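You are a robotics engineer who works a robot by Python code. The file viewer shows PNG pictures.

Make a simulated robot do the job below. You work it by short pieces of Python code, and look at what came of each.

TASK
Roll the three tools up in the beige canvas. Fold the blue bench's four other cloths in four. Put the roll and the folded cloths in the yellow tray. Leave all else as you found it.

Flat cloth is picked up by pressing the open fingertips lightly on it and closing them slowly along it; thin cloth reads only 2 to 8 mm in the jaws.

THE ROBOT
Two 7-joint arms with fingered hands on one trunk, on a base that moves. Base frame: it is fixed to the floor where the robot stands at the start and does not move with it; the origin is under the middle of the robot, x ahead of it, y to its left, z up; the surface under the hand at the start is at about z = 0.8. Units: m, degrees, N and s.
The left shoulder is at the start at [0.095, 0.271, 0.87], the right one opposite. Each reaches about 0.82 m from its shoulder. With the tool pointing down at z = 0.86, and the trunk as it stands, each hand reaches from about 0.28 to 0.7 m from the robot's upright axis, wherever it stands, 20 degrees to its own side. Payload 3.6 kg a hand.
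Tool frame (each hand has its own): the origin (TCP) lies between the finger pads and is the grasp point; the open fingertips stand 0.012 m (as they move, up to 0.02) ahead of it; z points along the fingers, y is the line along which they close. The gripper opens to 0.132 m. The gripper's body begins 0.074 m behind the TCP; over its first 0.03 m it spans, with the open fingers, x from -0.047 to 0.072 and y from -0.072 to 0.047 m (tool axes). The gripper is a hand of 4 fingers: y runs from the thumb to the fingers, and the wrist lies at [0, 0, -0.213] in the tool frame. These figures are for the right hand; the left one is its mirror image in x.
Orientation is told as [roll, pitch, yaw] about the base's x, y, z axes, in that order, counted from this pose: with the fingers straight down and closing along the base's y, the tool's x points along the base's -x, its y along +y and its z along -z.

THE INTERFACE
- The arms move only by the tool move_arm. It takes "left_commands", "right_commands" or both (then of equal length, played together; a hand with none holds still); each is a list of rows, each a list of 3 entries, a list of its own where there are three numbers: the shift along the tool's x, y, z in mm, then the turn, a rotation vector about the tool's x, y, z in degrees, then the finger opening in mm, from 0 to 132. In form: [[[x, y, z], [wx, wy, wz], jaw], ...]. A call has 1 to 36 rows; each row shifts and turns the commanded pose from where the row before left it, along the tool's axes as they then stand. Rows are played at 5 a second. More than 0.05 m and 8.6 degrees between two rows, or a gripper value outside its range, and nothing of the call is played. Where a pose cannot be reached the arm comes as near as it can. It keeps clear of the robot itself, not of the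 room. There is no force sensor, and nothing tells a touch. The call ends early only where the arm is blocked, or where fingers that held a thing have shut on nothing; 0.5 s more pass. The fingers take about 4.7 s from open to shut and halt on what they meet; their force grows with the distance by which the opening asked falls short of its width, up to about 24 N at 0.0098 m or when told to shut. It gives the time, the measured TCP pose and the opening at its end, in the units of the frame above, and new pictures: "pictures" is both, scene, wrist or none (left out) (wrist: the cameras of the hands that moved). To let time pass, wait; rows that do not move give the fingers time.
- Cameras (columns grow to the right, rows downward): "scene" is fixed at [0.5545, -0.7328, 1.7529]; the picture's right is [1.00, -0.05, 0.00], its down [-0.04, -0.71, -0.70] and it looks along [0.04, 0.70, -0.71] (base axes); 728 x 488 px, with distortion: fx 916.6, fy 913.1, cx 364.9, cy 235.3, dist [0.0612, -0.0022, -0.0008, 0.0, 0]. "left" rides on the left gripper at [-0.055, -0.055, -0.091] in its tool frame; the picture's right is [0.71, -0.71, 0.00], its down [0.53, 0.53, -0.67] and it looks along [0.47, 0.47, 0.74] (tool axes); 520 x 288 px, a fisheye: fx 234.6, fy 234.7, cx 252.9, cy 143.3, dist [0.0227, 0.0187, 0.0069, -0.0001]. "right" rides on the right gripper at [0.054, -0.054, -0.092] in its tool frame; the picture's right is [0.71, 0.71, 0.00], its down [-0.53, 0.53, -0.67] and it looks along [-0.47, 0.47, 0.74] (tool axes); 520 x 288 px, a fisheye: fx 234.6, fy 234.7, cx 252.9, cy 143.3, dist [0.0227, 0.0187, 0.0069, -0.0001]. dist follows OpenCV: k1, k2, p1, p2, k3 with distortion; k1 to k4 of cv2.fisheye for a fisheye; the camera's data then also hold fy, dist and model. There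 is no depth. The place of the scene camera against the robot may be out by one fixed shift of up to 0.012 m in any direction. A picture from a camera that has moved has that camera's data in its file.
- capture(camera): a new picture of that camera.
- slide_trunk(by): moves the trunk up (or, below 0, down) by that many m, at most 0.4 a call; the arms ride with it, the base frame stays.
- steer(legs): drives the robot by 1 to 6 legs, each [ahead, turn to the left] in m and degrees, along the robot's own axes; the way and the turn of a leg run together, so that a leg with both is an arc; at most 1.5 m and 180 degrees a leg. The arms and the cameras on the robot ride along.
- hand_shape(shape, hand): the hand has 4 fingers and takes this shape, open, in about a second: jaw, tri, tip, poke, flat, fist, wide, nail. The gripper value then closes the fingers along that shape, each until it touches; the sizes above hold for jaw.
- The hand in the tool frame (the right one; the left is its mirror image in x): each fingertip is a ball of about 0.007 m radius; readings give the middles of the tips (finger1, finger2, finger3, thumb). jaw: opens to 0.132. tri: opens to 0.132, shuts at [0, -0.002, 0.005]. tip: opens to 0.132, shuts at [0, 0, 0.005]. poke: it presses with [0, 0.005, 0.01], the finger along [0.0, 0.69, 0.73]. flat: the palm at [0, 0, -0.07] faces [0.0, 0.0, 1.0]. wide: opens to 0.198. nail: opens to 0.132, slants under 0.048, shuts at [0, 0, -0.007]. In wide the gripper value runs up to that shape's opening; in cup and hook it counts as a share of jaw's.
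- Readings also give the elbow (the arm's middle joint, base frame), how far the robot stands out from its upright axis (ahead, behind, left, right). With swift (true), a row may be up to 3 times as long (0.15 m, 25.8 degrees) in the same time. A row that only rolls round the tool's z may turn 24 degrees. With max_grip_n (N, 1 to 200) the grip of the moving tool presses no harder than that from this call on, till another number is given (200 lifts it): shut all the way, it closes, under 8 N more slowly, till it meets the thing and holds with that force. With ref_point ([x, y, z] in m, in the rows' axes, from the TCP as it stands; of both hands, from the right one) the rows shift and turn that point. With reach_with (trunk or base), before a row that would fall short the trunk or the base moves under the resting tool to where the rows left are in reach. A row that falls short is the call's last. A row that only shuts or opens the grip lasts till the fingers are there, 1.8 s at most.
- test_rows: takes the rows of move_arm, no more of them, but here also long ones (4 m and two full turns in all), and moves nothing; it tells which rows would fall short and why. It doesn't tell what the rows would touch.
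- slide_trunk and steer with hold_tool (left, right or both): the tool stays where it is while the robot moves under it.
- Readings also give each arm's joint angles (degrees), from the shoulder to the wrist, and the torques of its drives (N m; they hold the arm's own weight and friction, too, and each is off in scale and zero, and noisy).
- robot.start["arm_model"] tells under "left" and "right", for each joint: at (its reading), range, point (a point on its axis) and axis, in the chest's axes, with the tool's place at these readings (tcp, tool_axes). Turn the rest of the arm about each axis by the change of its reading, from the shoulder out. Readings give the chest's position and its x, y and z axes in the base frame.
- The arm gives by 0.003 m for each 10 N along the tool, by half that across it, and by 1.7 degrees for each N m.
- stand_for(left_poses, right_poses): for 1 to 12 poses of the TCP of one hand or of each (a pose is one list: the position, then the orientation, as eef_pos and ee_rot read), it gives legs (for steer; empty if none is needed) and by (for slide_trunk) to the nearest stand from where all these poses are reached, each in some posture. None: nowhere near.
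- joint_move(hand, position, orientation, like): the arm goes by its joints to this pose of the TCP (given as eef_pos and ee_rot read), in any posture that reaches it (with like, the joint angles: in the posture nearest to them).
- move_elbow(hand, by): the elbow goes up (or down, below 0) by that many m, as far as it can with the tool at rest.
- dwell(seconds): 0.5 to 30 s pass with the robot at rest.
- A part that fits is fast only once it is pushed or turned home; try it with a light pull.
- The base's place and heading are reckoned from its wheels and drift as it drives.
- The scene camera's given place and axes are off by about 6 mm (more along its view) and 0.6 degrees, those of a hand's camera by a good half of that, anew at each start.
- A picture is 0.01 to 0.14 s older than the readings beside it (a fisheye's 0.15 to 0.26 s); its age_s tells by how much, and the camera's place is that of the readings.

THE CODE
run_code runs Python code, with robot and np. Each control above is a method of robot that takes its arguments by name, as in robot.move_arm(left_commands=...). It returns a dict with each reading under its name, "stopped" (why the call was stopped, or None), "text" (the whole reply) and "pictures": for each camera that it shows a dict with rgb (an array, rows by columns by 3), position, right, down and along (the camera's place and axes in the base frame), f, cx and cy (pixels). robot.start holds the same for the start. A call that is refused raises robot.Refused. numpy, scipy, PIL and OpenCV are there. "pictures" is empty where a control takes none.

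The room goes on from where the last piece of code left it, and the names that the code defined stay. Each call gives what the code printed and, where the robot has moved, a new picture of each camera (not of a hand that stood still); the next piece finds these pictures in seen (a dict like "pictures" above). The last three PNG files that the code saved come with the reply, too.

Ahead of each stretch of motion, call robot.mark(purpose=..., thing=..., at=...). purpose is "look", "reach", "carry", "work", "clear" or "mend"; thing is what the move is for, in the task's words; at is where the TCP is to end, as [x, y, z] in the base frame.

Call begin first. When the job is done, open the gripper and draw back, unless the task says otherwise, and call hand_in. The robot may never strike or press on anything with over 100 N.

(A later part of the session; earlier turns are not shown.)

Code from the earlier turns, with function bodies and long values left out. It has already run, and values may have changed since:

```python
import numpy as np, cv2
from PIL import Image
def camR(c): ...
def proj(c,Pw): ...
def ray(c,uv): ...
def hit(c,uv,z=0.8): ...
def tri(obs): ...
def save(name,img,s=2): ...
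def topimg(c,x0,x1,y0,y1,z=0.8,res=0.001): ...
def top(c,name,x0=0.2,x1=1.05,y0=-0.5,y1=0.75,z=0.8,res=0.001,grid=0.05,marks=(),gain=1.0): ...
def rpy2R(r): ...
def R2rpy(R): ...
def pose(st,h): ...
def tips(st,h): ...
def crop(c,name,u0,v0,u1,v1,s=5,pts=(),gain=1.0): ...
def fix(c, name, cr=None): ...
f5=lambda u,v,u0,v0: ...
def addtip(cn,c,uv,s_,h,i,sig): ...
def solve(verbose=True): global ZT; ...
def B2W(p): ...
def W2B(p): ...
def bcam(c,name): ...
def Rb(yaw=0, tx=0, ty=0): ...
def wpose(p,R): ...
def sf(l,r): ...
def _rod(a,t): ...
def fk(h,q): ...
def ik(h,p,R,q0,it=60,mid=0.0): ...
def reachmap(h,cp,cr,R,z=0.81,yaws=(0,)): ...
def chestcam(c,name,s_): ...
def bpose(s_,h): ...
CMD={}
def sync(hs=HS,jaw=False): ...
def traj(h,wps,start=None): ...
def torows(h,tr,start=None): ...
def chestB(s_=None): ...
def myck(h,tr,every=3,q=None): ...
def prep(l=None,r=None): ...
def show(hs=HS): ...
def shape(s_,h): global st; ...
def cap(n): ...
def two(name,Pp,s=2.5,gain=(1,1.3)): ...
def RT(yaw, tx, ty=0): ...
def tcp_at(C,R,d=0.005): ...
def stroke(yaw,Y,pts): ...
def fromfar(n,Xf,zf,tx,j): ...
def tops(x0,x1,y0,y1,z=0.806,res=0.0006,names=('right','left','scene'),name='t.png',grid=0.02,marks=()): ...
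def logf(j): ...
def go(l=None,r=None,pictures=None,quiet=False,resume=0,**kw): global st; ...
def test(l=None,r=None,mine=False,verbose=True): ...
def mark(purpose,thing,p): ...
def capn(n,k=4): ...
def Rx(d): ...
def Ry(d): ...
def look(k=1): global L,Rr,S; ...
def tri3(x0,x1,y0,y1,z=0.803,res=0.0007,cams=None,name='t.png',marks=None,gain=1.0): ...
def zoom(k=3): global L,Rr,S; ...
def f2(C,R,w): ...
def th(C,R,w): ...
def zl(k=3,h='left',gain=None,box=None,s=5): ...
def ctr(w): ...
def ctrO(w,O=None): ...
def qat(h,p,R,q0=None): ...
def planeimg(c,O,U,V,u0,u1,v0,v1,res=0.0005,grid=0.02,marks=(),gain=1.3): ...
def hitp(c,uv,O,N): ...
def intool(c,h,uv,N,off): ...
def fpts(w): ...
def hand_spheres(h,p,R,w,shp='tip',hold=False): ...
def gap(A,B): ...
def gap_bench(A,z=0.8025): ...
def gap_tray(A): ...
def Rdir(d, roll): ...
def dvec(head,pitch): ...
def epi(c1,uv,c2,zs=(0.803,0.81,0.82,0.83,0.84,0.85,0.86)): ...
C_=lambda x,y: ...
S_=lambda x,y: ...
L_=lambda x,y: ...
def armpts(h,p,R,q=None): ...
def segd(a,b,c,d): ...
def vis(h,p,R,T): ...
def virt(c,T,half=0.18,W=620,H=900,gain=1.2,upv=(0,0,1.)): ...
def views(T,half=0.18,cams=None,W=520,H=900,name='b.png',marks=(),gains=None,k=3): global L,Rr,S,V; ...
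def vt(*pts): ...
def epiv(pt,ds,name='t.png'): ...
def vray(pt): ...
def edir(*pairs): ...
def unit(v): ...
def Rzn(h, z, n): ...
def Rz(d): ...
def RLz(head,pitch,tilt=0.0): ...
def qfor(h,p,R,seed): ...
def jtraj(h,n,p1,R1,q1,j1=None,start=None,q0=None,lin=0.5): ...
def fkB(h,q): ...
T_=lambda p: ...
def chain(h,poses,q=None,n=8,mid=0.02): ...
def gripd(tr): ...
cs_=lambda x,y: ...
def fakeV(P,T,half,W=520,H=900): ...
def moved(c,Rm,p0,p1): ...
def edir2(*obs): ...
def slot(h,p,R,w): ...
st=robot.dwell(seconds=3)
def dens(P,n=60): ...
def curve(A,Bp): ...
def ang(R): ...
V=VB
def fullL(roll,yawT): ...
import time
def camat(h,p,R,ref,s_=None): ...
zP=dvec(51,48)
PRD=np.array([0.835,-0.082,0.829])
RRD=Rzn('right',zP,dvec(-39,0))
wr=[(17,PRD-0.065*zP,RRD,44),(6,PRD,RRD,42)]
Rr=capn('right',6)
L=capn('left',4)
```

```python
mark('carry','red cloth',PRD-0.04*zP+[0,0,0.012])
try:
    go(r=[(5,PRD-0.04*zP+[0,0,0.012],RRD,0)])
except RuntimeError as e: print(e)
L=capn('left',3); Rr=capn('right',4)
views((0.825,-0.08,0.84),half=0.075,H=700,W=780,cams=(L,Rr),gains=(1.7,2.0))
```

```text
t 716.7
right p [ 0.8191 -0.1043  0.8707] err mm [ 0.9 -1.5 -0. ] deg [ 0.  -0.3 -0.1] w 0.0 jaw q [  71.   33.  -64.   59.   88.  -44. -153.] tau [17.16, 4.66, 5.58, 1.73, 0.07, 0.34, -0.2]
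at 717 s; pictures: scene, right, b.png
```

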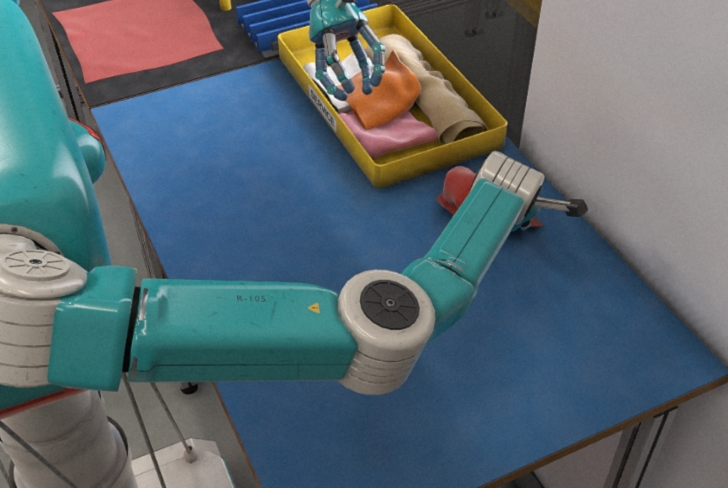

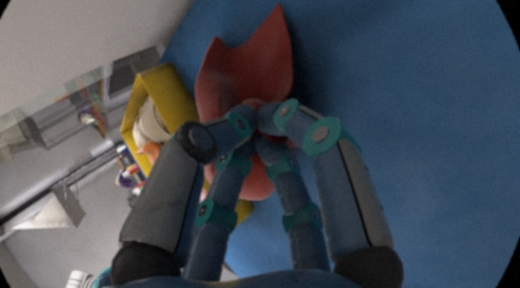

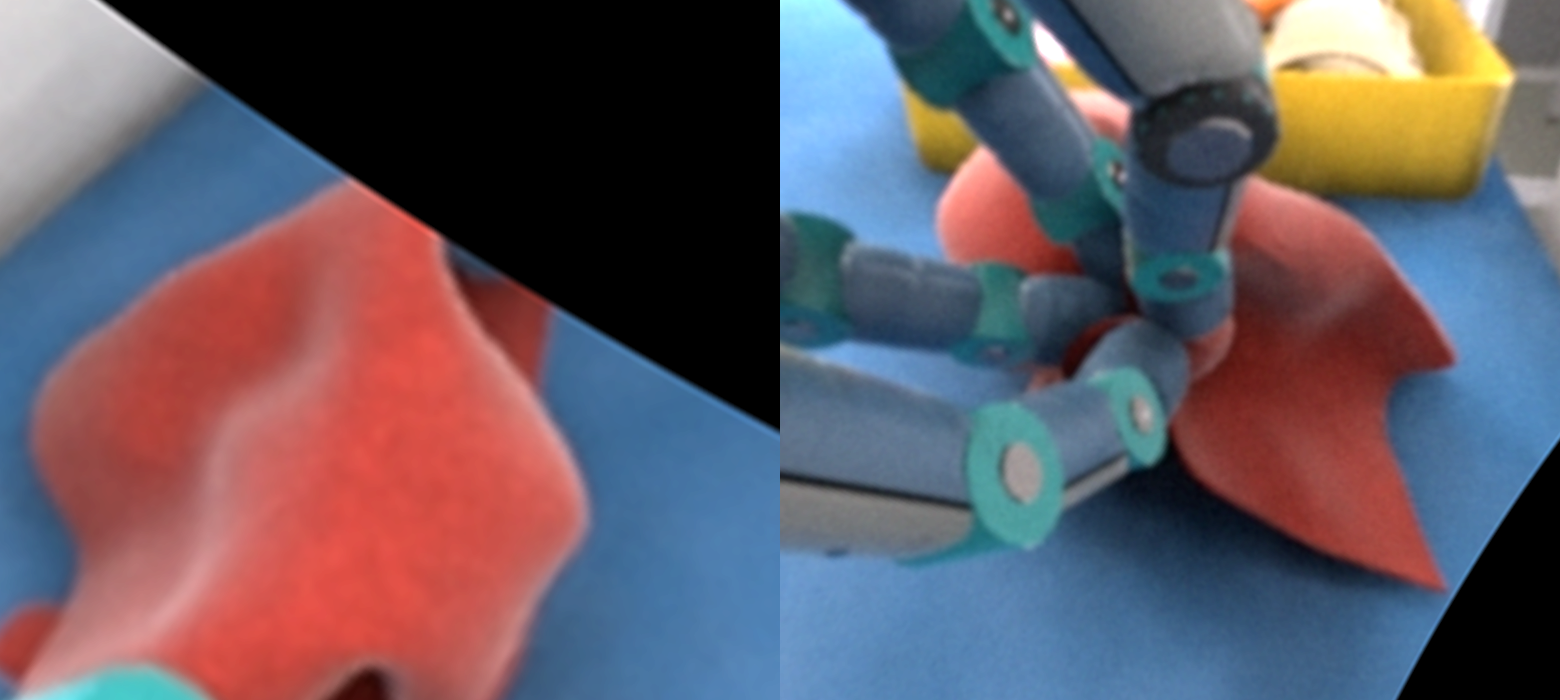

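```python
PH=np.array([0.645,-0.12,1.19]); RH3=Rb(85,2,-10)
wr=[(7,(0.775,-0.125,0.99),Rb(92,20,20),0),(7,(0.705,-0.125,1.12),Rb(88,10,3),0),(7,PH,RH3,0)]
RLw=Rzn('left',dvec(-95,8),[0,0,1])
wl=[(21,(0.665,0.075,1.035),RLw,38)]
t_=test(l=wl,r=wr,mine=True); assert 'every row is in reach' in t_
tr_,n=prep(wl,wr); print(min(gap(hand_spheres('left',*tr_['left'][i],'jaw'),hand_spheres('right',*tr_['right'][i],'jaw')) for i in range(n)),min(gap_tray(hand_spheres('left',*tr_['left'][i],'jaw')) for i in range(n)))
mark('carry','red cloth',PH)
go(l=wl,r=wr)
time.sleep(2)
views((0.645,-0.12,1.04),half=0.19,H=850,k=1,gains=(1.4,1.4,1.6))
```

```text
left rows 21 max step 4.0 mm 1.8 deg
l 0 [0.678 0.109 0.982] [  81.   56.  -78.   83.  -40.   53. -112.] elbow [0.45 0.45 1.15] 
l 3 [0.676 0.105 0.988] [  76.   56.  -71.   83.  -41.   54. -113.] elbow [0.45 0.45 1.13] 
l 6 [0.674 0.099 0.997] [  72.   54.  -65.   82.  -40.   56. -114.] elbow [0.44 0.45 1.11] 
l 9 [0.672 0.093 1.007] [  67.   53.  -59.   82.  -40.   57. -115.] elbow [0.44 0.45 1.09] 
l 12 [0.669 0.087 1.016] [  64.   50.  -53.   81.  -40.   59. -117.] elbow [0.44 0.45 1.07] 
l 15 [0.667 0.081 1.025] [  60.   48.  -47.   80.  -40.   60. -118.] elbow [0.44 0.44 1.05] 
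l 18 [0.666 0.077 1.032] [  57.   45.  -43.   79.  -40.   61. -118.] elbow [0.44 0.43 1.03] 
l 20 [0.665 0.075 1.035] [  56.   43.  -40.   79.  -41.   63. -119.] elbow [0.43 0.43 1.02] 
right rows 21 max step 22.9 mm 2.9 deg
r 0 [ 0.814 -0.105  0.881] [  72.   34.  -64.   61.   87.  -46. -150.] elbow [ 0.49 -0.37  1.07] 
r 3 [ 0.797 -0.117  0.932] [  78.   39.  -65.   68.   85.  -56. -141.] elbow [ 0.49 -0.39  1.11] 
r 6 [ 0.775 -0.125  0.99 ] [  85.   42.  -66.   73.   87.  -67. -134.] elbow [ 0.49 -0.39  1.15] 
r 9 [ 0.747 -0.125  1.049] [  94.   42.  -67.   73.   91.  -80. -128.] elbow [ 0.49 -0.38  1.2 ] 
r 12 [ 0.715 -0.125  1.105] [ 104.   41.  -71.   70.   98.  -91. -125.] elbow [ 0.48 -0.35  1.25] 
r 15 [ 0.685 -0.124  1.146] [ 112.   39.  -77.   67.  105.  -99. -123.] elbow [ 0.47 -0.33  1.29] 
r 18 [ 0.657 -0.121  1.177] [ 120.   36.  -83.   64.  112. -105. -123.] elbow [ 0.46 -0.31  1.32] 
r 20 [ 0.645 -0.12   1.19 ] [ 123.   35.  -87.   61.  115. -108. -123.] elbow [ 0.45 -0.3   1.33] 
every row is in reach
left fingertips at the last pose, as now bent (base frame): [[0.608, 0.316, 1.055], [0.607, 0.32, 1.018], [0.571, 0.309, 1.018], [0.572, 0.304, 1.055]]
right fingertips at the last pose, as now bent (base frame): [[0.646, 0.12, 1.186], [0.637, 0.127, 1.183], [0.642, 0.135, 1.179], [0.651, 0.131, 1.183]]
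0.1772826060713779 0.09878403397573621
t 721.6
left p [0.6644 0.0751 1.0372] err mm [-0.6  0.1  2.2] deg [-0.3 -0.2 -0.2] w 0.037 jaw q [  66.   51.  -60.   80.  -19.   56. -132.] tau [15.79, 5.08, 6.06, 0.35, 0.53, 0.01, 0.12]
right p [ 0.6459 -0.1204  1.1904] err mm [ 0.9 -0.4  0.4] deg [ 0.1 -0.1  0.1] w 0.0 jaw q [ 122.   35.  -84.   62.  113. -109. -122.] tau [15.33, 5.02, 3.97, -1.87, -0.26, -0.19, -0.15]
at 723 s; pictures: scene, right, left, b.png
```

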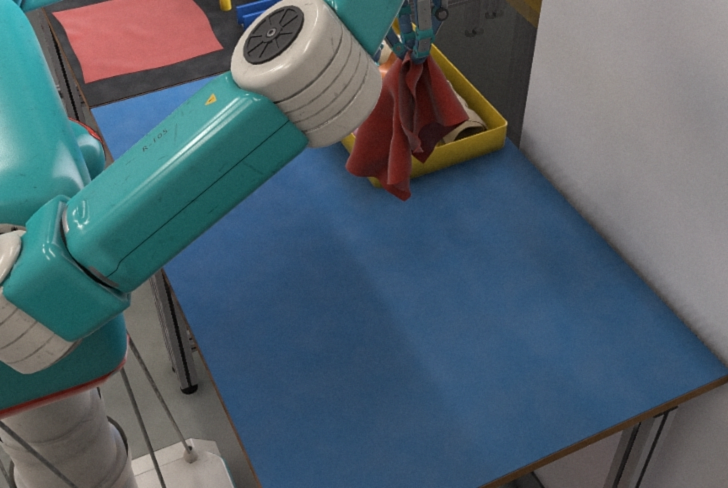

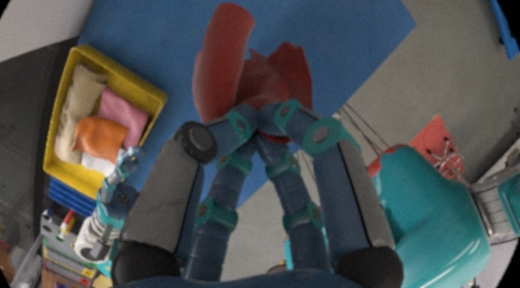

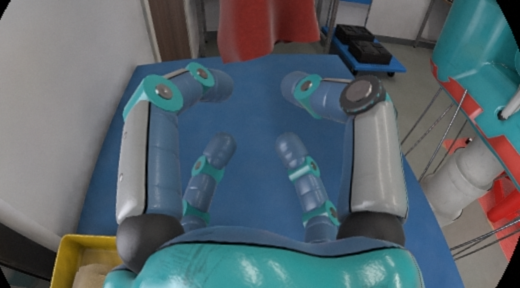

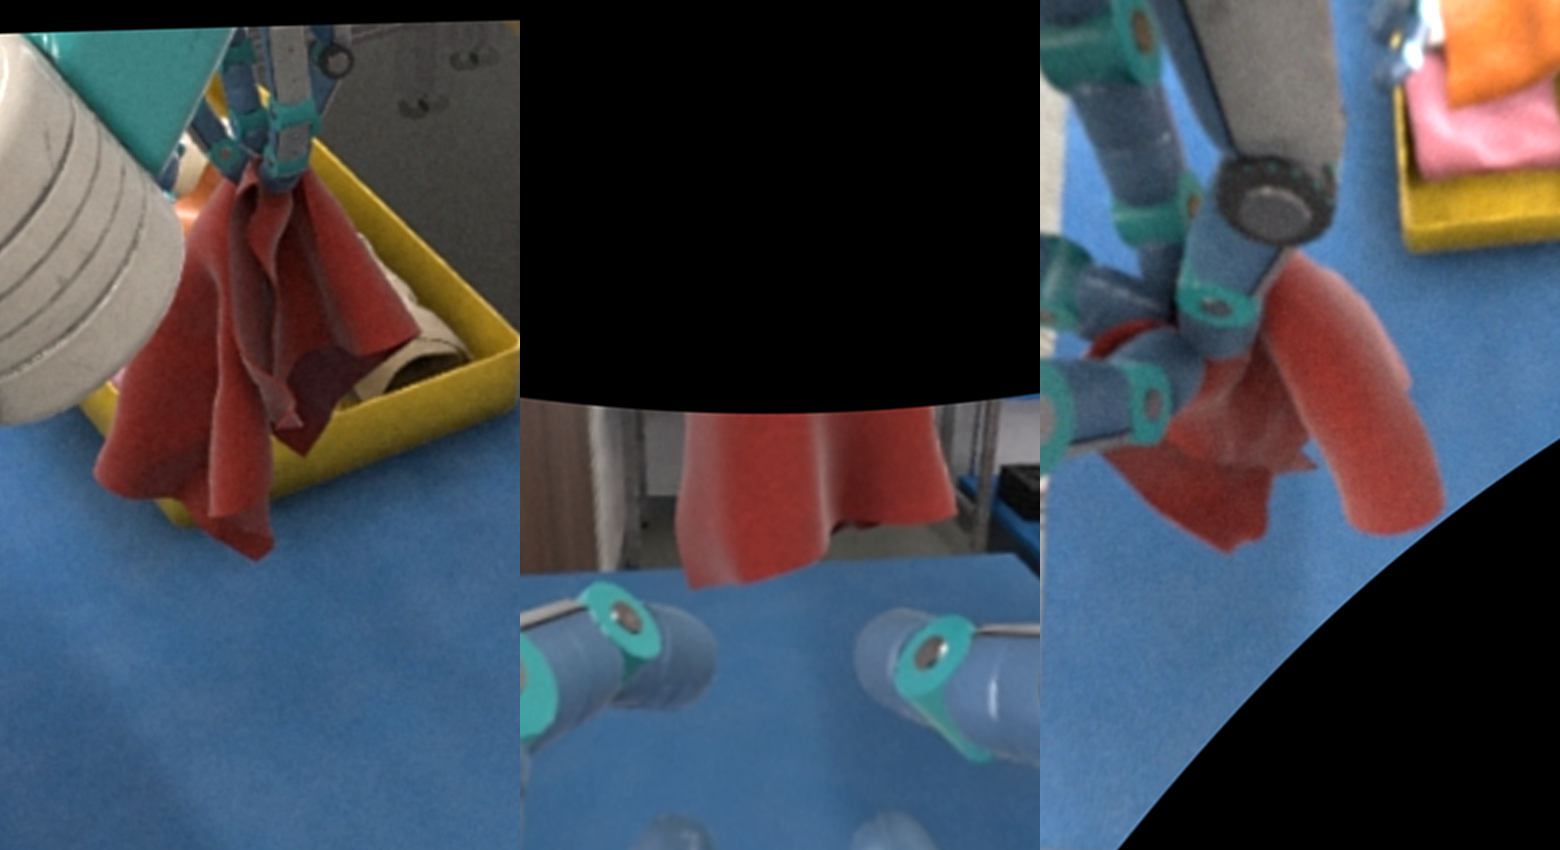

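```python
S=capn('scene',6); L=capn('left',5); Rr=capn('right',6)
views((0.645,-0.12,1.06),half=0.135,H=1000,W=780,cams=(S,Rr),gains=(2.0,1.8),name='a.png'); VA=V
views((0.65,-0.10,1.02),half=0.06,H=500,W=1400,cams=(L,),gains=(1.7,),name='b.png'); VB=V
```

```text
at 723 s; pictures: a.png, b.png
```

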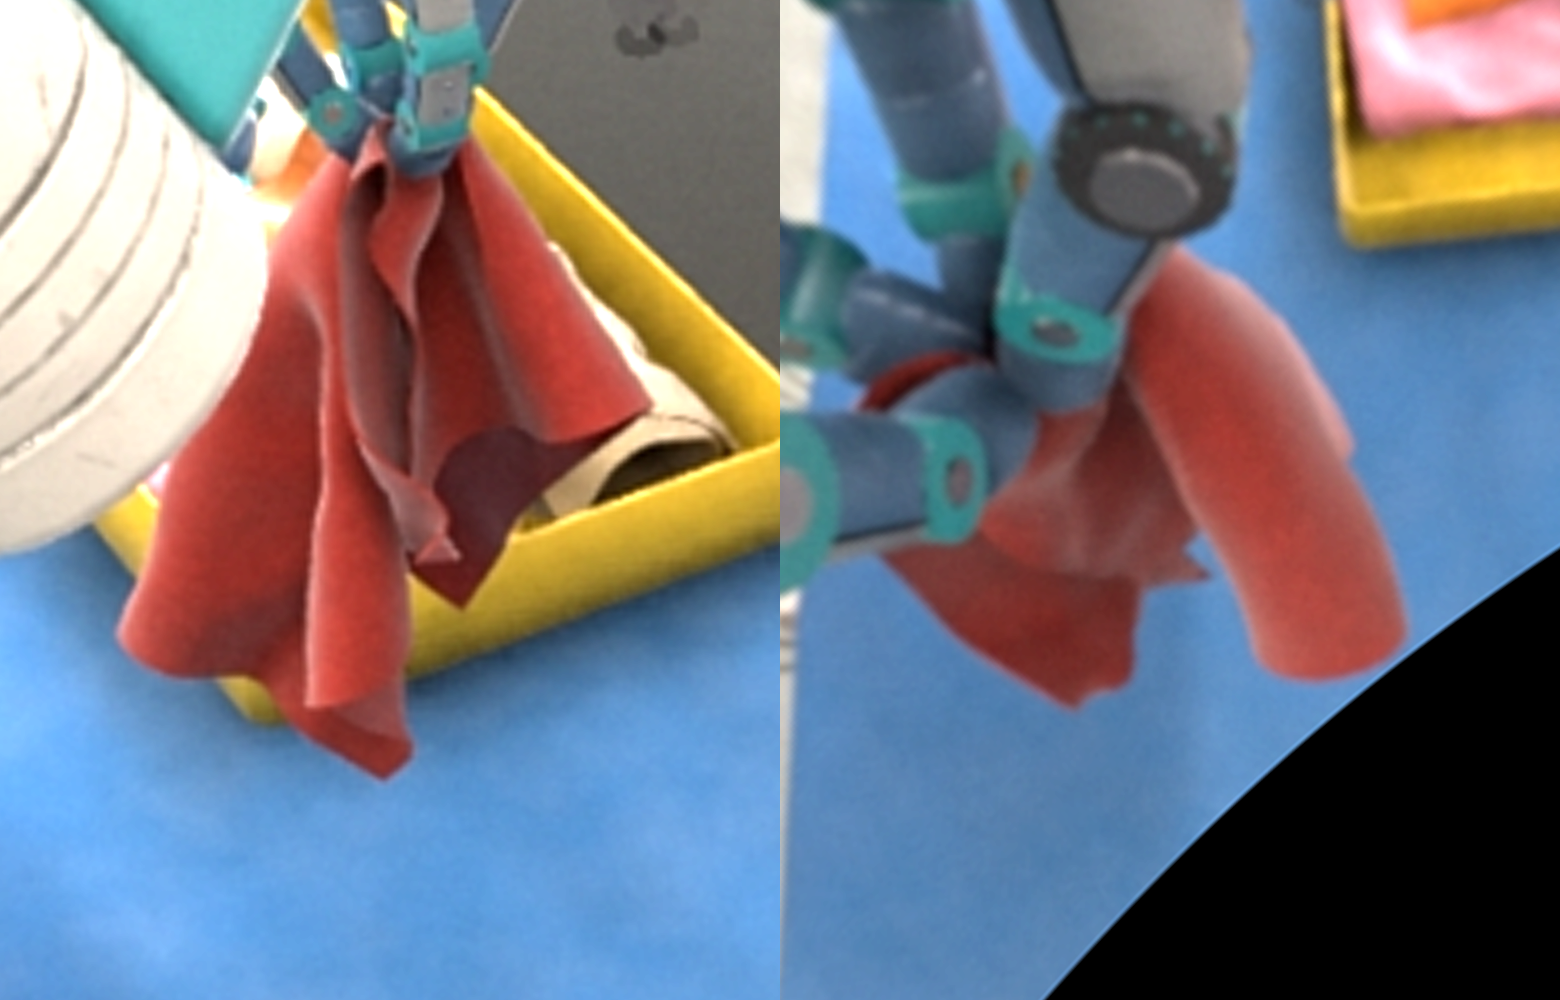

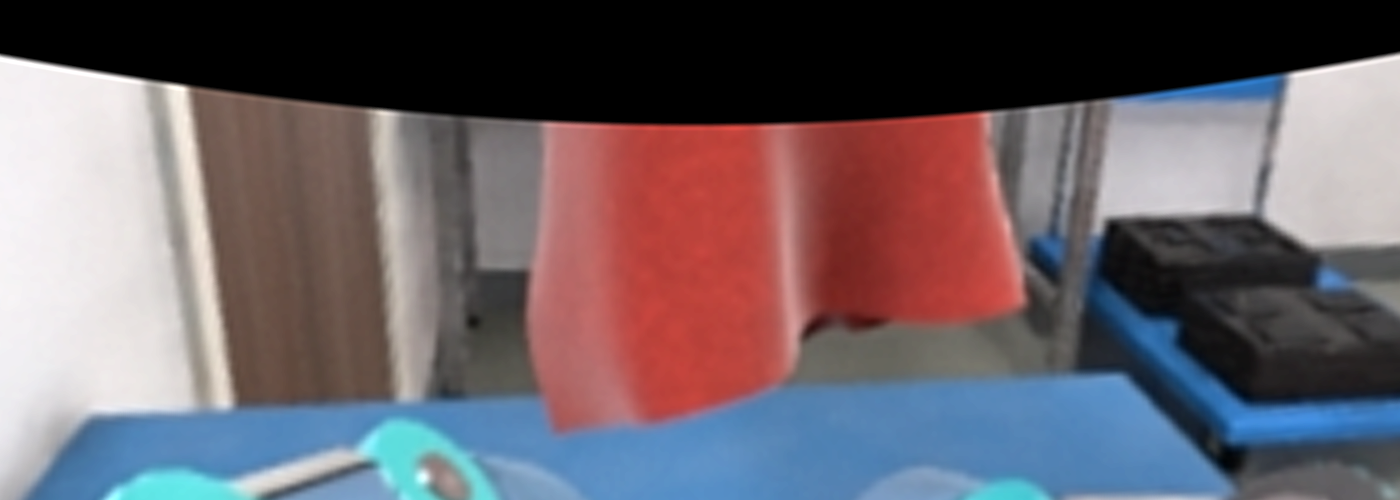

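```python
VS,VR,VL=VA[0],VA[1],VB[0]
def curve2(ca,A,cb,Bp):
    Bd=dens(Bp,150); out=[]
    for a_ in A:
        best=min((tri([(ca,tuple(a_)),(cb,tuple(b_))]) for b_ in Bd),key=lambda x:sum(x[1]))
        out.append(best[0]); print(a_,np.round(best[0],4),np.round(best[1][0],4))
    return np.array(out)
print('far corner',tri([(VS,(462,607)),(VL,(555,433))]))
print('edge 1'); e1=curve2(VS,[(490,570),(515,522),(550,487),(600,450)],VL,[(555,433),(532,350),(528,300),(545,125)])
print('edge 2'); e2=curve2(VS,[(437,590),(412,572)],VL,[(555,433),(640,425),(720,402),(785,378),(805,335)])
print('near low corner',tri([(VS,(387,778)),(VR,(1075-780,708))]), tri([(VS,(387,778)),(VL,(860,328))]))
print('B?',tri([(VS,(460,556)),(VR,(1210-780,577))]))
print('left lobe',tri([(VS,(120,635)),(VL,(1025,303))]))
```

```text
far corner (array([ 0.6865, -0.0862,  0.9799]), [0.000515934705394869, 0.0005159347053946382])
edge 1
(490, 570) [ 0.691  -0.0953  0.9991] 0.0
(515, 522) [ 0.6885 -0.1129  1.0305] 0.0
(550, 487) [ 0.6897 -0.1235  1.0472] 0.0037
(600, 450) [ 0.6971 -0.1242  1.0515] 0.0123
edge 2
(437, 590) [ 0.6822 -0.0798  0.9836] 0.0
(412, 572) [ 0.6775 -0.0733  0.9876] 0.0001
near low corner (array([ 0.6097, -0.1786,  1.0222]), [0.002603721598459304, 0.002603721598459195]) (array([ 0.6155, -0.141 ,  0.9829]), [0.015622510823695254, 0.015622510823695158])
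B? (array([ 0.6548, -0.1405,  1.0516]), [0.00046053406715916193, 0.000460534067159199])
left lobe (array([ 0.5774, -0.0828,  1.0112]), [0.002208842624887814, 0.0022088426248878155])
at 723 s; pictures: none, as the robot has not moved
```

```python
sh=lambda P:[(x-780,y) for x,y in P]
print('edge a'); ea=curve2(VS,[(355,762),(320,742),(285,710),(255,680)],VR,sh([(1075,708),(1010,672),(950,632),(890,555)]))
print('edge b'); eb=curve2(VS,[(400,765),(413,750),(407,715),(405,680)],VR,sh([(1075,708),(1095,692),(1125,680),(1135,650),(1140,590)]))
print('edge 2 cont'); 
for p_ in [(640,425),(720,402),(785,378),(805,335),(900,320),(1025,303)]:
    o_=np.array(VL['position']); d_=ray(VL,p_); print(p_,[np.round(o_+d_*(Y-o_[1])/d_[1],3).tolist() for Y in (-0.06,-0.075,-0.09)])
views((0.615,-0.165,1.04),half=0.06,H=780,W=780,cams=(S,Rr),gains=(2.3,2.0),name='a.png'); VC=V
```

```text
edge a
(355, 762) [ 0.605 -0.175  1.026] 0.0
(320, 742) [ 0.5974 -0.1699  1.0322] 0.0001
(285, 710) [ 0.5903 -0.1639  1.0418] 0.0001
(255, 680) [ 0.5845 -0.1583  1.0503] 0.0
edge b
(400, 765) [ 0.6213 -0.1689  1.013 ] 0.0004
(413, 750) [ 0.6236 -0.1695  1.0183] 0.0015
(407, 715) [ 0.6253 -0.1661  1.0269] 0.0
(405, 680) [ 0.6288 -0.1584  1.0319] 0.0
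edge 2 cont
(640, 425) [[0.667, -0.06, 0.996], [0.666, -0.075, 0.987], [0.666, -0.09, 0.979]]
(720, 402) [[0.649, -0.06, 1.001], [0.648, -0.075, 0.992], [0.646, -0.09, 0.984]]
(785, 378) [[0.635, -0.06, 1.006], [0.633, -0.075, 0.998], [0.63, -0.09, 0.99]]
(805, 335) [[0.631, -0.06, 1.016], [0.629, -0.075, 1.009], [0.626, -0.09, 1.001]]
(900, 320) [[0.611, -0.06, 1.018], [0.607, -0.075, 1.011], [0.603, -0.09, 1.004]]
(1025, 303) [[0.584, -0.06, 1.021], [0.578, -0.075, 1.014], [0.572, -0.09, 1.007]]
at 723 s; pictures: a.png
```

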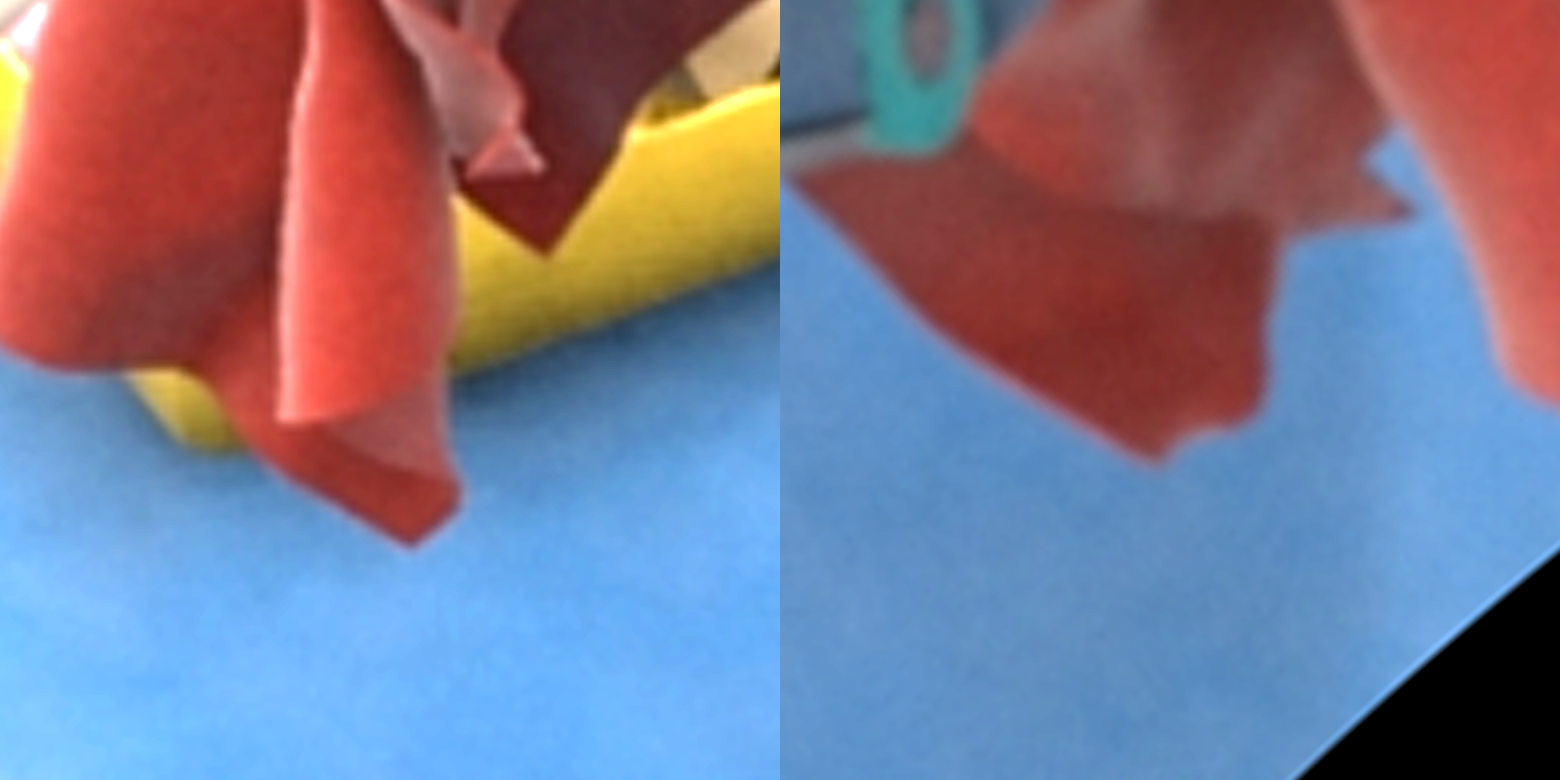

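```python
V=VC
for a_ in [(280,420),(412,548),(462,495)]:
    for b_ in [(1160,465),(1262,408)]:
        p_,e_=vt(a_,b_); print(a_,b_,p_,e_,'dist from grip %.3f'%np.linalg.norm(p_-PH),'in L',np.round(proj(VL,p_)))
o_,d_=vray((412,548))
for z in (0.98,1.0,1.02): p_=o_+d_*(z-o_[2])/d_[2]; print(np.round(p_,3),np.round(proj(VL,p_)),np.round(proj(V[1],p_))+[780,0])
```

```text
(280, 420) (1160, 465) [ 0.6043 -0.1705  1.0389] [0.0104 0.0104] dist from grip 0.164 in L [833.  97.]
(280, 420) (1262, 408) [ 0.6141 -0.1597  1.0256] [0.0142 0.0142] dist from grip 0.172 in L [805. 152.]
(412, 548) (1160, 465) [ 0.6093 -0.1789  1.0215] [0.002 0.002] dist from grip 0.182 in L [810. 146.]
(412, 548) (1262, 408) [ 0.6197 -0.1673  1.0061] [0.0018 0.0018] dist from grip 0.192 in L [780. 207.]
(462, 495) (1160, 465) [ 0.6146 -0.1798  1.032 ] [0.0046 0.0046] dist from grip 0.172 in L [793. 112.]
(462, 495) (1262, 408) [ 0.6247 -0.1687  1.0173] [0.0009 0.0009] dist from grip 0.181 in L [764. 171.]
[ 0.632 -0.141  0.98 ] [750. 325.] [1352.  257.]
[ 0.622 -0.16   1.   ] [777. 235.] [1273.  360.]
[ 0.611 -0.179  1.02 ] [803. 151.] [1184.  474.]
at 723 s; pictures: none, as the robot has not moved
```

```python
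ROT=-182; PH2=np.array([0.675,-0.09,1.205]); RH4=Rz(ROT)@RH3
def mv(p): return PH2+Rz(ROT)@(np.array(p)-PH)
CK=mv((0.6865,-0.0862,0.9799)); e1r=Rz(ROT)@unit([0.2,-0.42,0.88]); e2r=Rz(ROT)@unit([-0.52,0.73,0.44]); print(np.round(CK,3),np.round(e1r,2),np.round(e2r,2),ang(RH4))
zG=dvec(123+ROT,-30); RG=Rzn('left',zG,[0,0,1]); G=CK+0.017*(e1r+e2r); PG=G-0.003*zG
qt,e=qfor('left',PG-0.075*zG,RG,[58,26,-75,84,-99,-45,-67]); print(np.round(qt),e)
N=26
a=jtraj('left',N,PG-0.075*zG,RG,qt,36,lin=0.8)
s_=[0.5*t+0.5*(3*t*t-2*t**3) for t in np.arange(1,N+1)/N]
r_=[(PH+(PH2-PH)*u,Rz(ROT*u)@RH3,0) for u in s_]
t_=test(l=a,r=r_,mine=True)
for i in range(0,N,2):
    A=hand_spheres('left',a[i][0],a[i][1],36,'jaw'); Bq=hand_spheres('right',r_[i][0],r_[i][1],0,'jaw')
    C,rad=A; hi=C[:,2]+rad>0.99; dd=(np.linalg.norm(C[hi,:2]-r_[i][0][:2],axis=1)-rad[hi]).min()
    print(i,np.round(a[i][0],3),'bench %.3f tray %.3f other %.3f to cloth axis %.3f'%(gap_bench(A),gap_tray(A),gap(A,Bq),dd))
```

```text
[ 0.632 -0.122  0.995] [-0.19  0.43  0.88] [ 0.49 -0.75  0.44] [-97.  -2.  10.]
[  52.   28.  -80.   94. -103.  -47.  -71.] 0.00024742499129215946
left rows 26 max step 7.9 mm 4.0 deg
l 0 [0.665 0.072 1.032] [  65.   51.  -59.   81.  -22.   53. -129.] elbow [0.44 0.45 1.08] 
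l 3 [0.663 0.058 1.02 ] [  64.   53.  -59.   89.  -32.   43. -118.] elbow [0.43 0.45 1.08] 
l 6 [0.661 0.042 1.006] [  67.   55.  -65.   98.  -43.   28. -104.] elbow [0.43 0.46 1.09] 
l 9 [0.657 0.022 0.994] [ 77.  57. -82. 106. -55.   6. -87.] elbow [0.44 0.45 1.13] 
l 12 [0.65  0.002 0.985] [  90.   52. -103.  112.  -48.  -21.  -89.] elbow [0.46 0.42 1.18] 
l 15 [ 0.641 -0.02   0.98 ] [  83.   47. -100.  113.  -47.  -35.  -98.] elbow [0.47 0.41 1.14] 
l 18 [ 0.63  -0.039  0.978] [ 71.  42. -93. 110. -60. -41. -97.] elbow [0.47 0.4  1.07] 
l 21 [ 0.617 -0.056  0.978] [ 62.  35. -88. 103. -79. -45. -87.] elbow [0.45 0.38 1.01] 
l 24 [ 0.606 -0.067  0.978] [ 58.  30. -86.  96. -94. -51. -76.] elbow [0.45 0.36 0.98] 
l 25 [ 0.603 -0.07   0.978] [ 57.  28. -87.  94. -97. -53. -73.] elbow [0.45 0.35 0.98] 
right rows 26 max step 2.2 mm 8.7 deg
r 0 [ 0.646 -0.119  1.19 ] [ 123.   34.  -87.   60.  115. -109. -120.] elbow [ 0.45 -0.29  1.33] 
r 3 [ 0.648 -0.117  1.192] [ 125.   31.  -91.   54.  119. -110. -107.] elbow [ 0.45 -0.28  1.33] 
r 6 [ 0.652 -0.113  1.193] [ 124.   28.  -93.   46.  122. -112.  -91.] elbow [ 0.46 -0.26  1.32] 
r 9 [ 0.656 -0.109  1.195] [ 124.   25.  -93.   38.  125. -115.  -70.] elbow [ 0.46 -0.24  1.32] 
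r 12 [ 0.66  -0.105  1.198] [ 124.   23.  -97.   31.  131. -115.  -48.] elbow [ 0.46 -0.23  1.31] 
r 15 [ 0.664 -0.101  1.2  ] [ 122.   24.  -89.   31.  127. -114.  -20.] elbow [ 0.46 -0.24  1.31] 
r 18 [ 0.668 -0.097  1.202] [ 120.   27.  -84.   36.  125. -111.    7.] elbow [ 0.47 -0.26  1.31] 
r 21 [ 0.672 -0.093  1.203] [ 119.   30.  -81.   41.  123. -107.   30.] elbow [ 0.47 -0.28  1.31] 
r 24 [ 0.674 -0.091  1.205] [ 119.   32.  -79.   45.  122. -104.   48.] elbow [ 0.47 -0.29  1.31] 
r 25 [ 0.675 -0.09   1.205] [ 119.   32.  -79.   46.  121. -104.   52.] elbow [ 0.47 -0.29  1.31] 
every row is in reach
left fingertips at the last pose, as now bent (base frame): [[0.591, 0.178, 0.998], [0.607, 0.167, 0.967], [0.585, 0.137, 0.967], [0.569, 0.149, 0.998]]
right fingertips at the last pose, as now bent (base frame): [[0.657, 0.179, 1.201], [0.666, 0.172, 1.198], [0.661, 0.164, 1.194], [0.651, 0.168, 1.199]]
0 [0.665 0.072 1.032] bench 0.190 tray 0.135 other 0.204 to cloth axis 0.178
2 [0.664 0.063 1.024] bench 0.184 tray 0.129 other 0.204 to cloth axis 0.166
4 [0.663 0.053 1.016] bench 0.178 tray 0.122 other 0.196 to cloth axis 0.151
6 [0.661 0.042 1.006] bench 0.171 tray 0.115 other 0.190 to cloth axis 0.135
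8 [0.658 0.029 0.998] bench 0.163 tray 0.109 other 0.174 to cloth axis 0.118
10 [0.655 0.016 0.99 ] bench 0.153 tray 0.103 other 0.167 to cloth axis 0.102
12 [0.65  0.002 0.985] bench 0.144 tray 0.097 other 0.173 to cloth axis 0.086
14 [ 0.645 -0.013  0.981] bench 0.135 tray 0.094 other 0.179 to cloth axis 0.073
16 [ 0.638 -0.027  0.979] bench 0.126 tray 0.095 other 0.187 to cloth axis 0.064
18 [ 0.63  -0.039  0.978] bench 0.095 tray 0.099 other 0.198 to cloth axis 0.062
20 [ 0.621 -0.051  0.978] bench 0.065 tray 0.106 other 0.198 to cloth axis 0.057
22 [ 0.613 -0.06   0.978] bench 0.038 tray 0.113 other 0.199 to cloth axis 0.057
24 [ 0.606 -0.067  0.978] bench 0.017 tray 0.116 other 0.201 to cloth axis 0.060
at 723 s; pictures: scene
```

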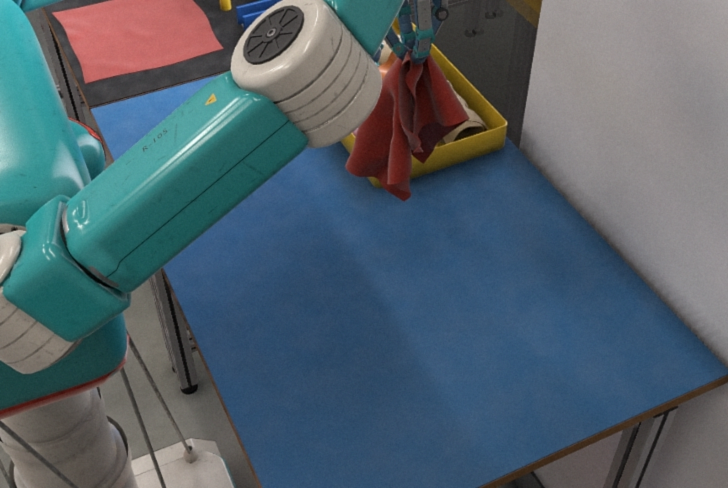

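```python
PH2=np.array([0.672,-0.09,1.235])
CK=mv((0.6865,-0.0862,0.9799)); zG=dvec(123+ROT,-28); RG=Rzn('left',zG,[0,0,1]); G=CK+0.017*(e1r+e2r); PG=G-0.003*zG
PRE=PG-0.085*dvec(123+ROT,-18)
qt,e=qfor('left',PRE,RG,[58,26,-75,84,-99,-45,-67]); print(np.round(CK,3),np.round(PRE,3),np.round(qt),e)
N=26; s_=[0.5*t+0.5*(3*t*t-2*t**3) for t in np.arange(1,N+1)/N]
a4=ang(RH4); print(a4)
r_=[(PH+(PH2-PH)*u,Rb(85+(a4[0]-85)*u,2+(a4[1]-2)*u+8*np.sin(np.pi*u),-10+(a4[2]+10)*u),0) for u in s_]; r_[-1]=(PH2,RH4,0)
a=[tuple(CMD['left'])]*8+jtraj('left',22,PRE,RG,qt,36,lin=0.8); r_=r_+[r_[-1]]*4
t_=test(l=a,r=r_); myck('right',r_,every=5)
for i in range(0,30,2):
    A=hand_spheres('left',a[i][0],a[i][1],36,'jaw'); Bq=hand_spheres('right',r_[i][0],r_[i][1],0,'jaw')
    C,rad=A; hi=C[:,2]+rad>r_[i][0][2]-0.2; dd=(np.linalg.norm(C[hi,:2]-r_[i][0][:2],axis=1)-rad[hi]).min()
    print(i,np.round(a[i][0],3),'bench %.3f tray %.3f other %.3f to cloth axis %.3f'%(gap_bench(A),gap_tray(A),gap(A,Bq),dd))
print(gap_bench(hand_spheres('left',PRE,RG,36,'jaw')))
```

```text
[ 0.629 -0.122  1.025] [ 0.592 -0.056  1.02 ] [ 52.  33. -75. 105. -94. -40. -80.] 1.4289959789000589e-05
[-97.  -2.  10.]
left rows 30 max step 8.7 mm 4.4 deg
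right rows 30 max step 2.9 mm 8.9 deg
every row is in reach
left fingertips at the last pose, as now bent (base frame): [[0.577, 0.186, 1.04], [0.591, 0.175, 1.008], [0.569, 0.146, 1.008], [0.554, 0.157, 1.04]]
right fingertips at the last pose, as now bent (base frame): [[0.654, 0.178, 1.231], [0.663, 0.17, 1.228], [0.657, 0.162, 1.224], [0.648, 0.167, 1.229]]
r 0 [ 0.646 -0.119  1.191] [ 123.   35.  -86.   62.  115. -107. -119.] elbow [ 0.45 -0.3   1.33] 
r 5 [ 0.65  -0.115  1.198] [ 126.   37.  -90.   64.  118. -102.  -89.] elbow [ 0.44 -0.3   1.34] 
r 10 [ 0.656 -0.108  1.208] [126.  38. -89.  64. 118. -98. -49.] elbow [ 0.44 -0.31  1.34] 
r 15 [ 0.662 -0.101  1.219] [125.  37. -86.  59. 119. -99.  -8.] elbow [ 0.45 -0.31  1.34] 
r 20 [ 0.668 -0.094  1.228] [ 123.   34.  -83.   49.  122. -103.   27.] elbow [ 0.45 -0.29  1.33] 
r 25 [ 0.672 -0.09   1.235] [ 122.   30.  -79.   38.  121. -108.   49.] elbow [ 0.46 -0.27  1.32] 
r 29 [ 0.672 -0.09   1.235] [ 121.   29.  -77.   38.  120. -109.   50.] elbow [ 0.46 -0.27  1.32] 
0 [0.665 0.075 1.035] bench 0.192 tray 0.137 other 0.205 to cloth axis 0.182
2 [0.665 0.075 1.035] bench 0.192 tray 0.137 other 0.208 to cloth axis 0.180
4 [0.665 0.075 1.035] bench 0.192 tray 0.137 other 0.213 to cloth axis 0.178
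6 [0.665 0.075 1.035] bench 0.192 tray 0.137 other 0.215 to cloth axis 0.176
8 [0.664 0.071 1.033] bench 0.191 tray 0.135 other 0.214 to cloth axis 0.169
10 [0.661 0.062 1.027] bench 0.187 tray 0.131 other 0.208 to cloth axis 0.154
12 [0.658 0.05  1.02 ] bench 0.183 tray 0.127 other 0.195 to cloth axis 0.138
14 [0.653 0.036 1.014] bench 0.178 tray 0.123 other 0.191 to cloth axis 0.121
16 [0.647 0.021 1.01 ] bench 0.171 tray 0.121 other 0.186 to cloth axis 0.104
18 [0.641 0.006 1.007] bench 0.165 tray 0.119 other 0.183 to cloth axis 0.090
20 [ 0.632 -0.009  1.007] bench 0.160 tray 0.119 other 0.188 to cloth axis 0.080
22 [ 0.623 -0.024  1.009] bench 0.145 tray 0.123 other 0.200 to cloth axis 0.073
24 [ 0.613 -0.036  1.012] bench 0.115 tray 0.130 other 0.198 to cloth axis 0.069
26 [ 0.603 -0.046  1.016] bench 0.087 tray 0.138 other 0.197 to cloth axis 0.070
28 [ 0.595 -0.054  1.019] bench 0.065 tray 0.144 other 0.195 to cloth axis 0.073
0.05661495468913824
at 723 s; pictures: scene
```

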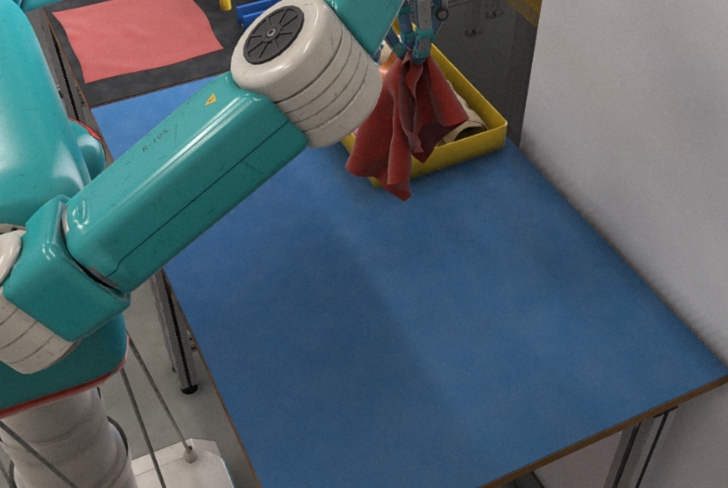

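```python
N=28; s_=[0.5*t+0.5*(3*t*t-2*t**3) for t in np.arange(1,N+1)/N]
r_=[(PH+(PH2-PH)*u,Rb(85+(a4[0]-85)*u,2+(a4[1]-2)*u+8*np.sin(np.pi*u),-10+(a4[2]+10)*u),0) for u in s_]; r_[-1]=(PH2,RH4,0)
a=[tuple(CMD['left'])]*11+jtraj('left',22,PRE,RG,qt,36,lin=0.8); r_=r_+[r_[-1]]*5
assert 'every row is in reach' in test(l=a,r=r_)
mark('reach','red cloth',PG)
go(l=a,r=r_)
time.sleep(2)
views(tuple(CK+[0,0,0.03]),half=0.09,H=750,k=1,marks=[CK,CK+0.025*e1r,CK+0.02*e2r,PG])
```

```text
left rows 33 max step 8.7 mm 4.4 deg
right rows 33 max step 2.7 mm 8.2 deg
every row is in reach
left fingertips at the last pose, as now bent (base frame): [[0.577, 0.186, 1.04], [0.591, 0.175, 1.008], [0.569, 0.146, 1.008], [0.554, 0.157, 1.04]]
right fingertips at the last pose, as now bent (base frame): [[0.654, 0.178, 1.231], [0.663, 0.171, 1.228], [0.658, 0.163, 1.224], [0.648, 0.167, 1.229]]
t 730.9
left p [ 0.5914 -0.0563  1.0211] err mm [-0.2 -0.1  1.4] deg [-0.  -0.3 -0.2] w 0.0359 jaw q [  42.   30.  -64.  106. -104.  -29.  -77.] tau [11.24, 1.51, 4.75, 2.87, -0.17, -0.46, 0.07]
right p [ 0.6722 -0.0898  1.2352] err mm [0.2 0.2 0.2] deg [-0.  -0.2  0.1] w 0.0 jaw q [ 129.   30. -102.   39.  141. -102.   44.] tau [15.45, 5.48, 2.91, -2.23, 0.13, 0.06, -0.01]
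at 731 s; pictures: scene, right, left, b.png
```

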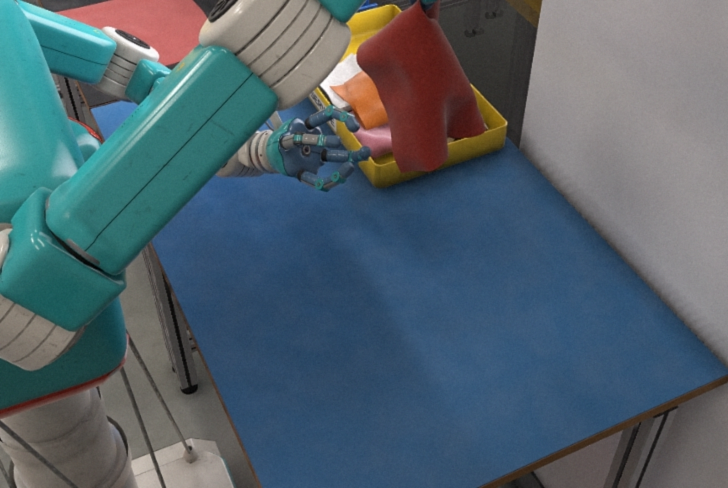

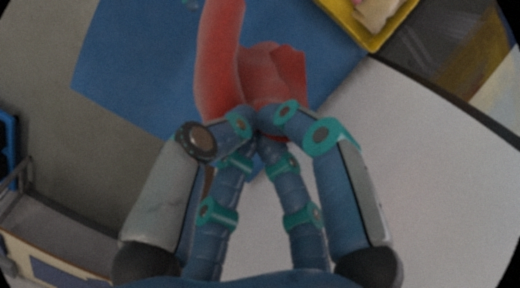

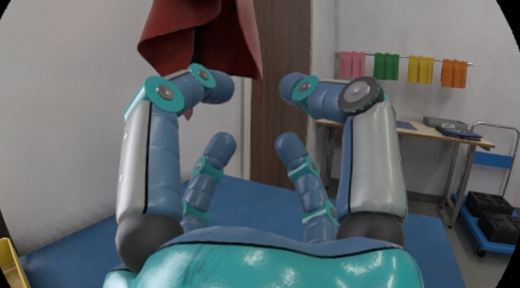

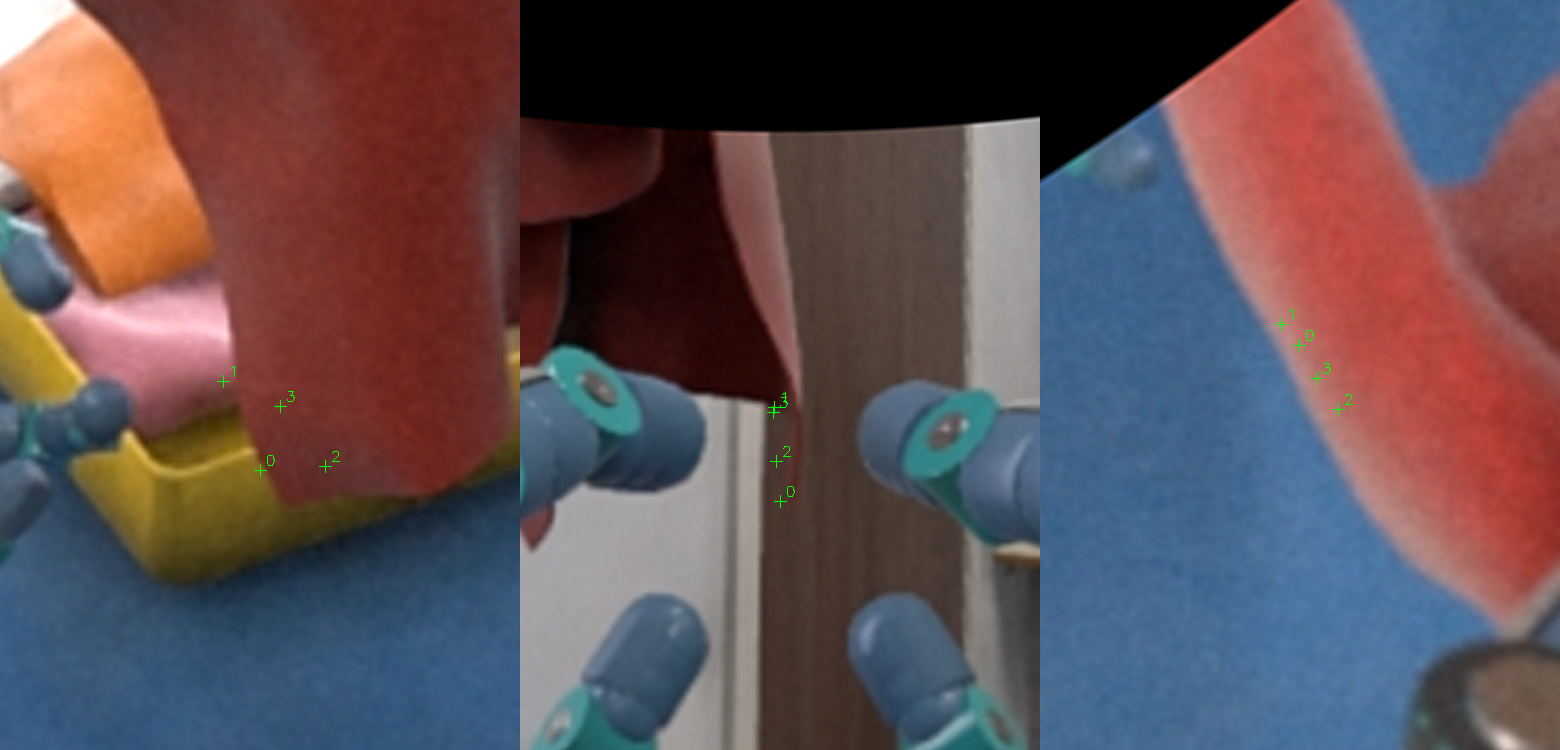

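```python
S=capn('scene',5); L=capn('left',6)
views(tuple(CK+[0,0,0.015]),half=0.05,H=780,W=780,cams=(S,L),gains=(2.0,2.0),marks=[CK,CK+0.025*e1r,CK+0.02*e2r,PG]+[W2B(tips(st,'left'))[i] for i in range(4)])
```

```text
at 731 s; pictures: b.png
```

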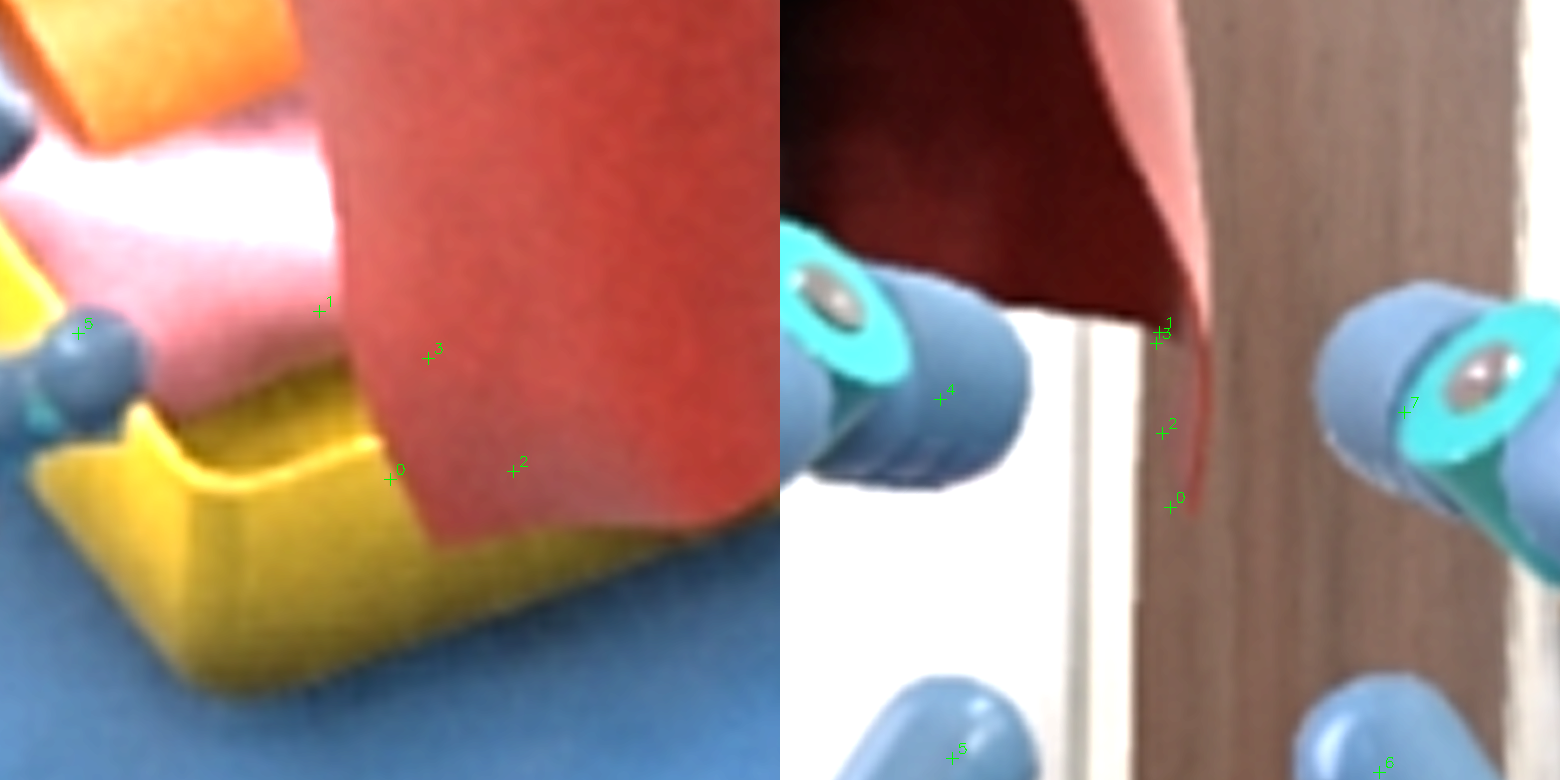

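```python
ob=np.array([16,25])
C_,e_=vt(tuple(np.array([440,547])-ob),(1192,515)); print(C_,e_,vt((440,547),(1192,515)))
E1p=curve([tuple(np.array(p)-ob) for p in [(400,465),(360,380),(342,280),(333,190),(300,60)]],[(1192,515),(1208,400),(1195,300),(1160,215),(1105,90),(1080,0)])
E2p=curve([tuple(np.array(p)-ob) for p in [(500,535),(560,527),(640,530),(700,530)]],[(1192,515),(1208,400),(1195,345),(1140,325),(1000,305)])
```

```text
[ 0.6303 -0.13    1.0231] [0.0001 0.0001] (array([ 0.6314, -0.1334,  1.0222]), array([0.001, 0.001]))
(np.int64(384), np.int64(440)) (array([ 0.6265, -0.1261,  1.0354]), array([0.0001, 0.0001]))
(np.int64(344), np.int64(355)) (array([ 0.6238, -0.1202,  1.0462]), array([0., 0.]))
(np.int64(326), np.int64(255)) (array([ 0.6245, -0.1141,  1.0581]), array([0., 0.]))
(np.int64(317), np.int64(165)) (array([ 0.6262, -0.1083,  1.0681]), array([0.0001, 0.0001]))
(np.int64(284), np.int64(35)) (array([ 0.6266, -0.0985,  1.0819]), array([0., 0.]))
(np.int64(484), np.int64(510)) (array([ 0.6342, -0.1391,  1.0305]), array([0., 0.]))
(np.int64(544), np.int64(502)) (array([ 0.638 , -0.1481,  1.0372]), array([0., 0.]))
(np.int64(624), np.int64(505)) (array([ 0.6441, -0.1578,  1.0416]), array([0., 0.]))
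(np.int64(684), np.int64(505)) (array([ 0.6488, -0.1647,  1.045 ]), array([0., 0.]))
at 731 s; pictures: none, as the robot has not moved
```

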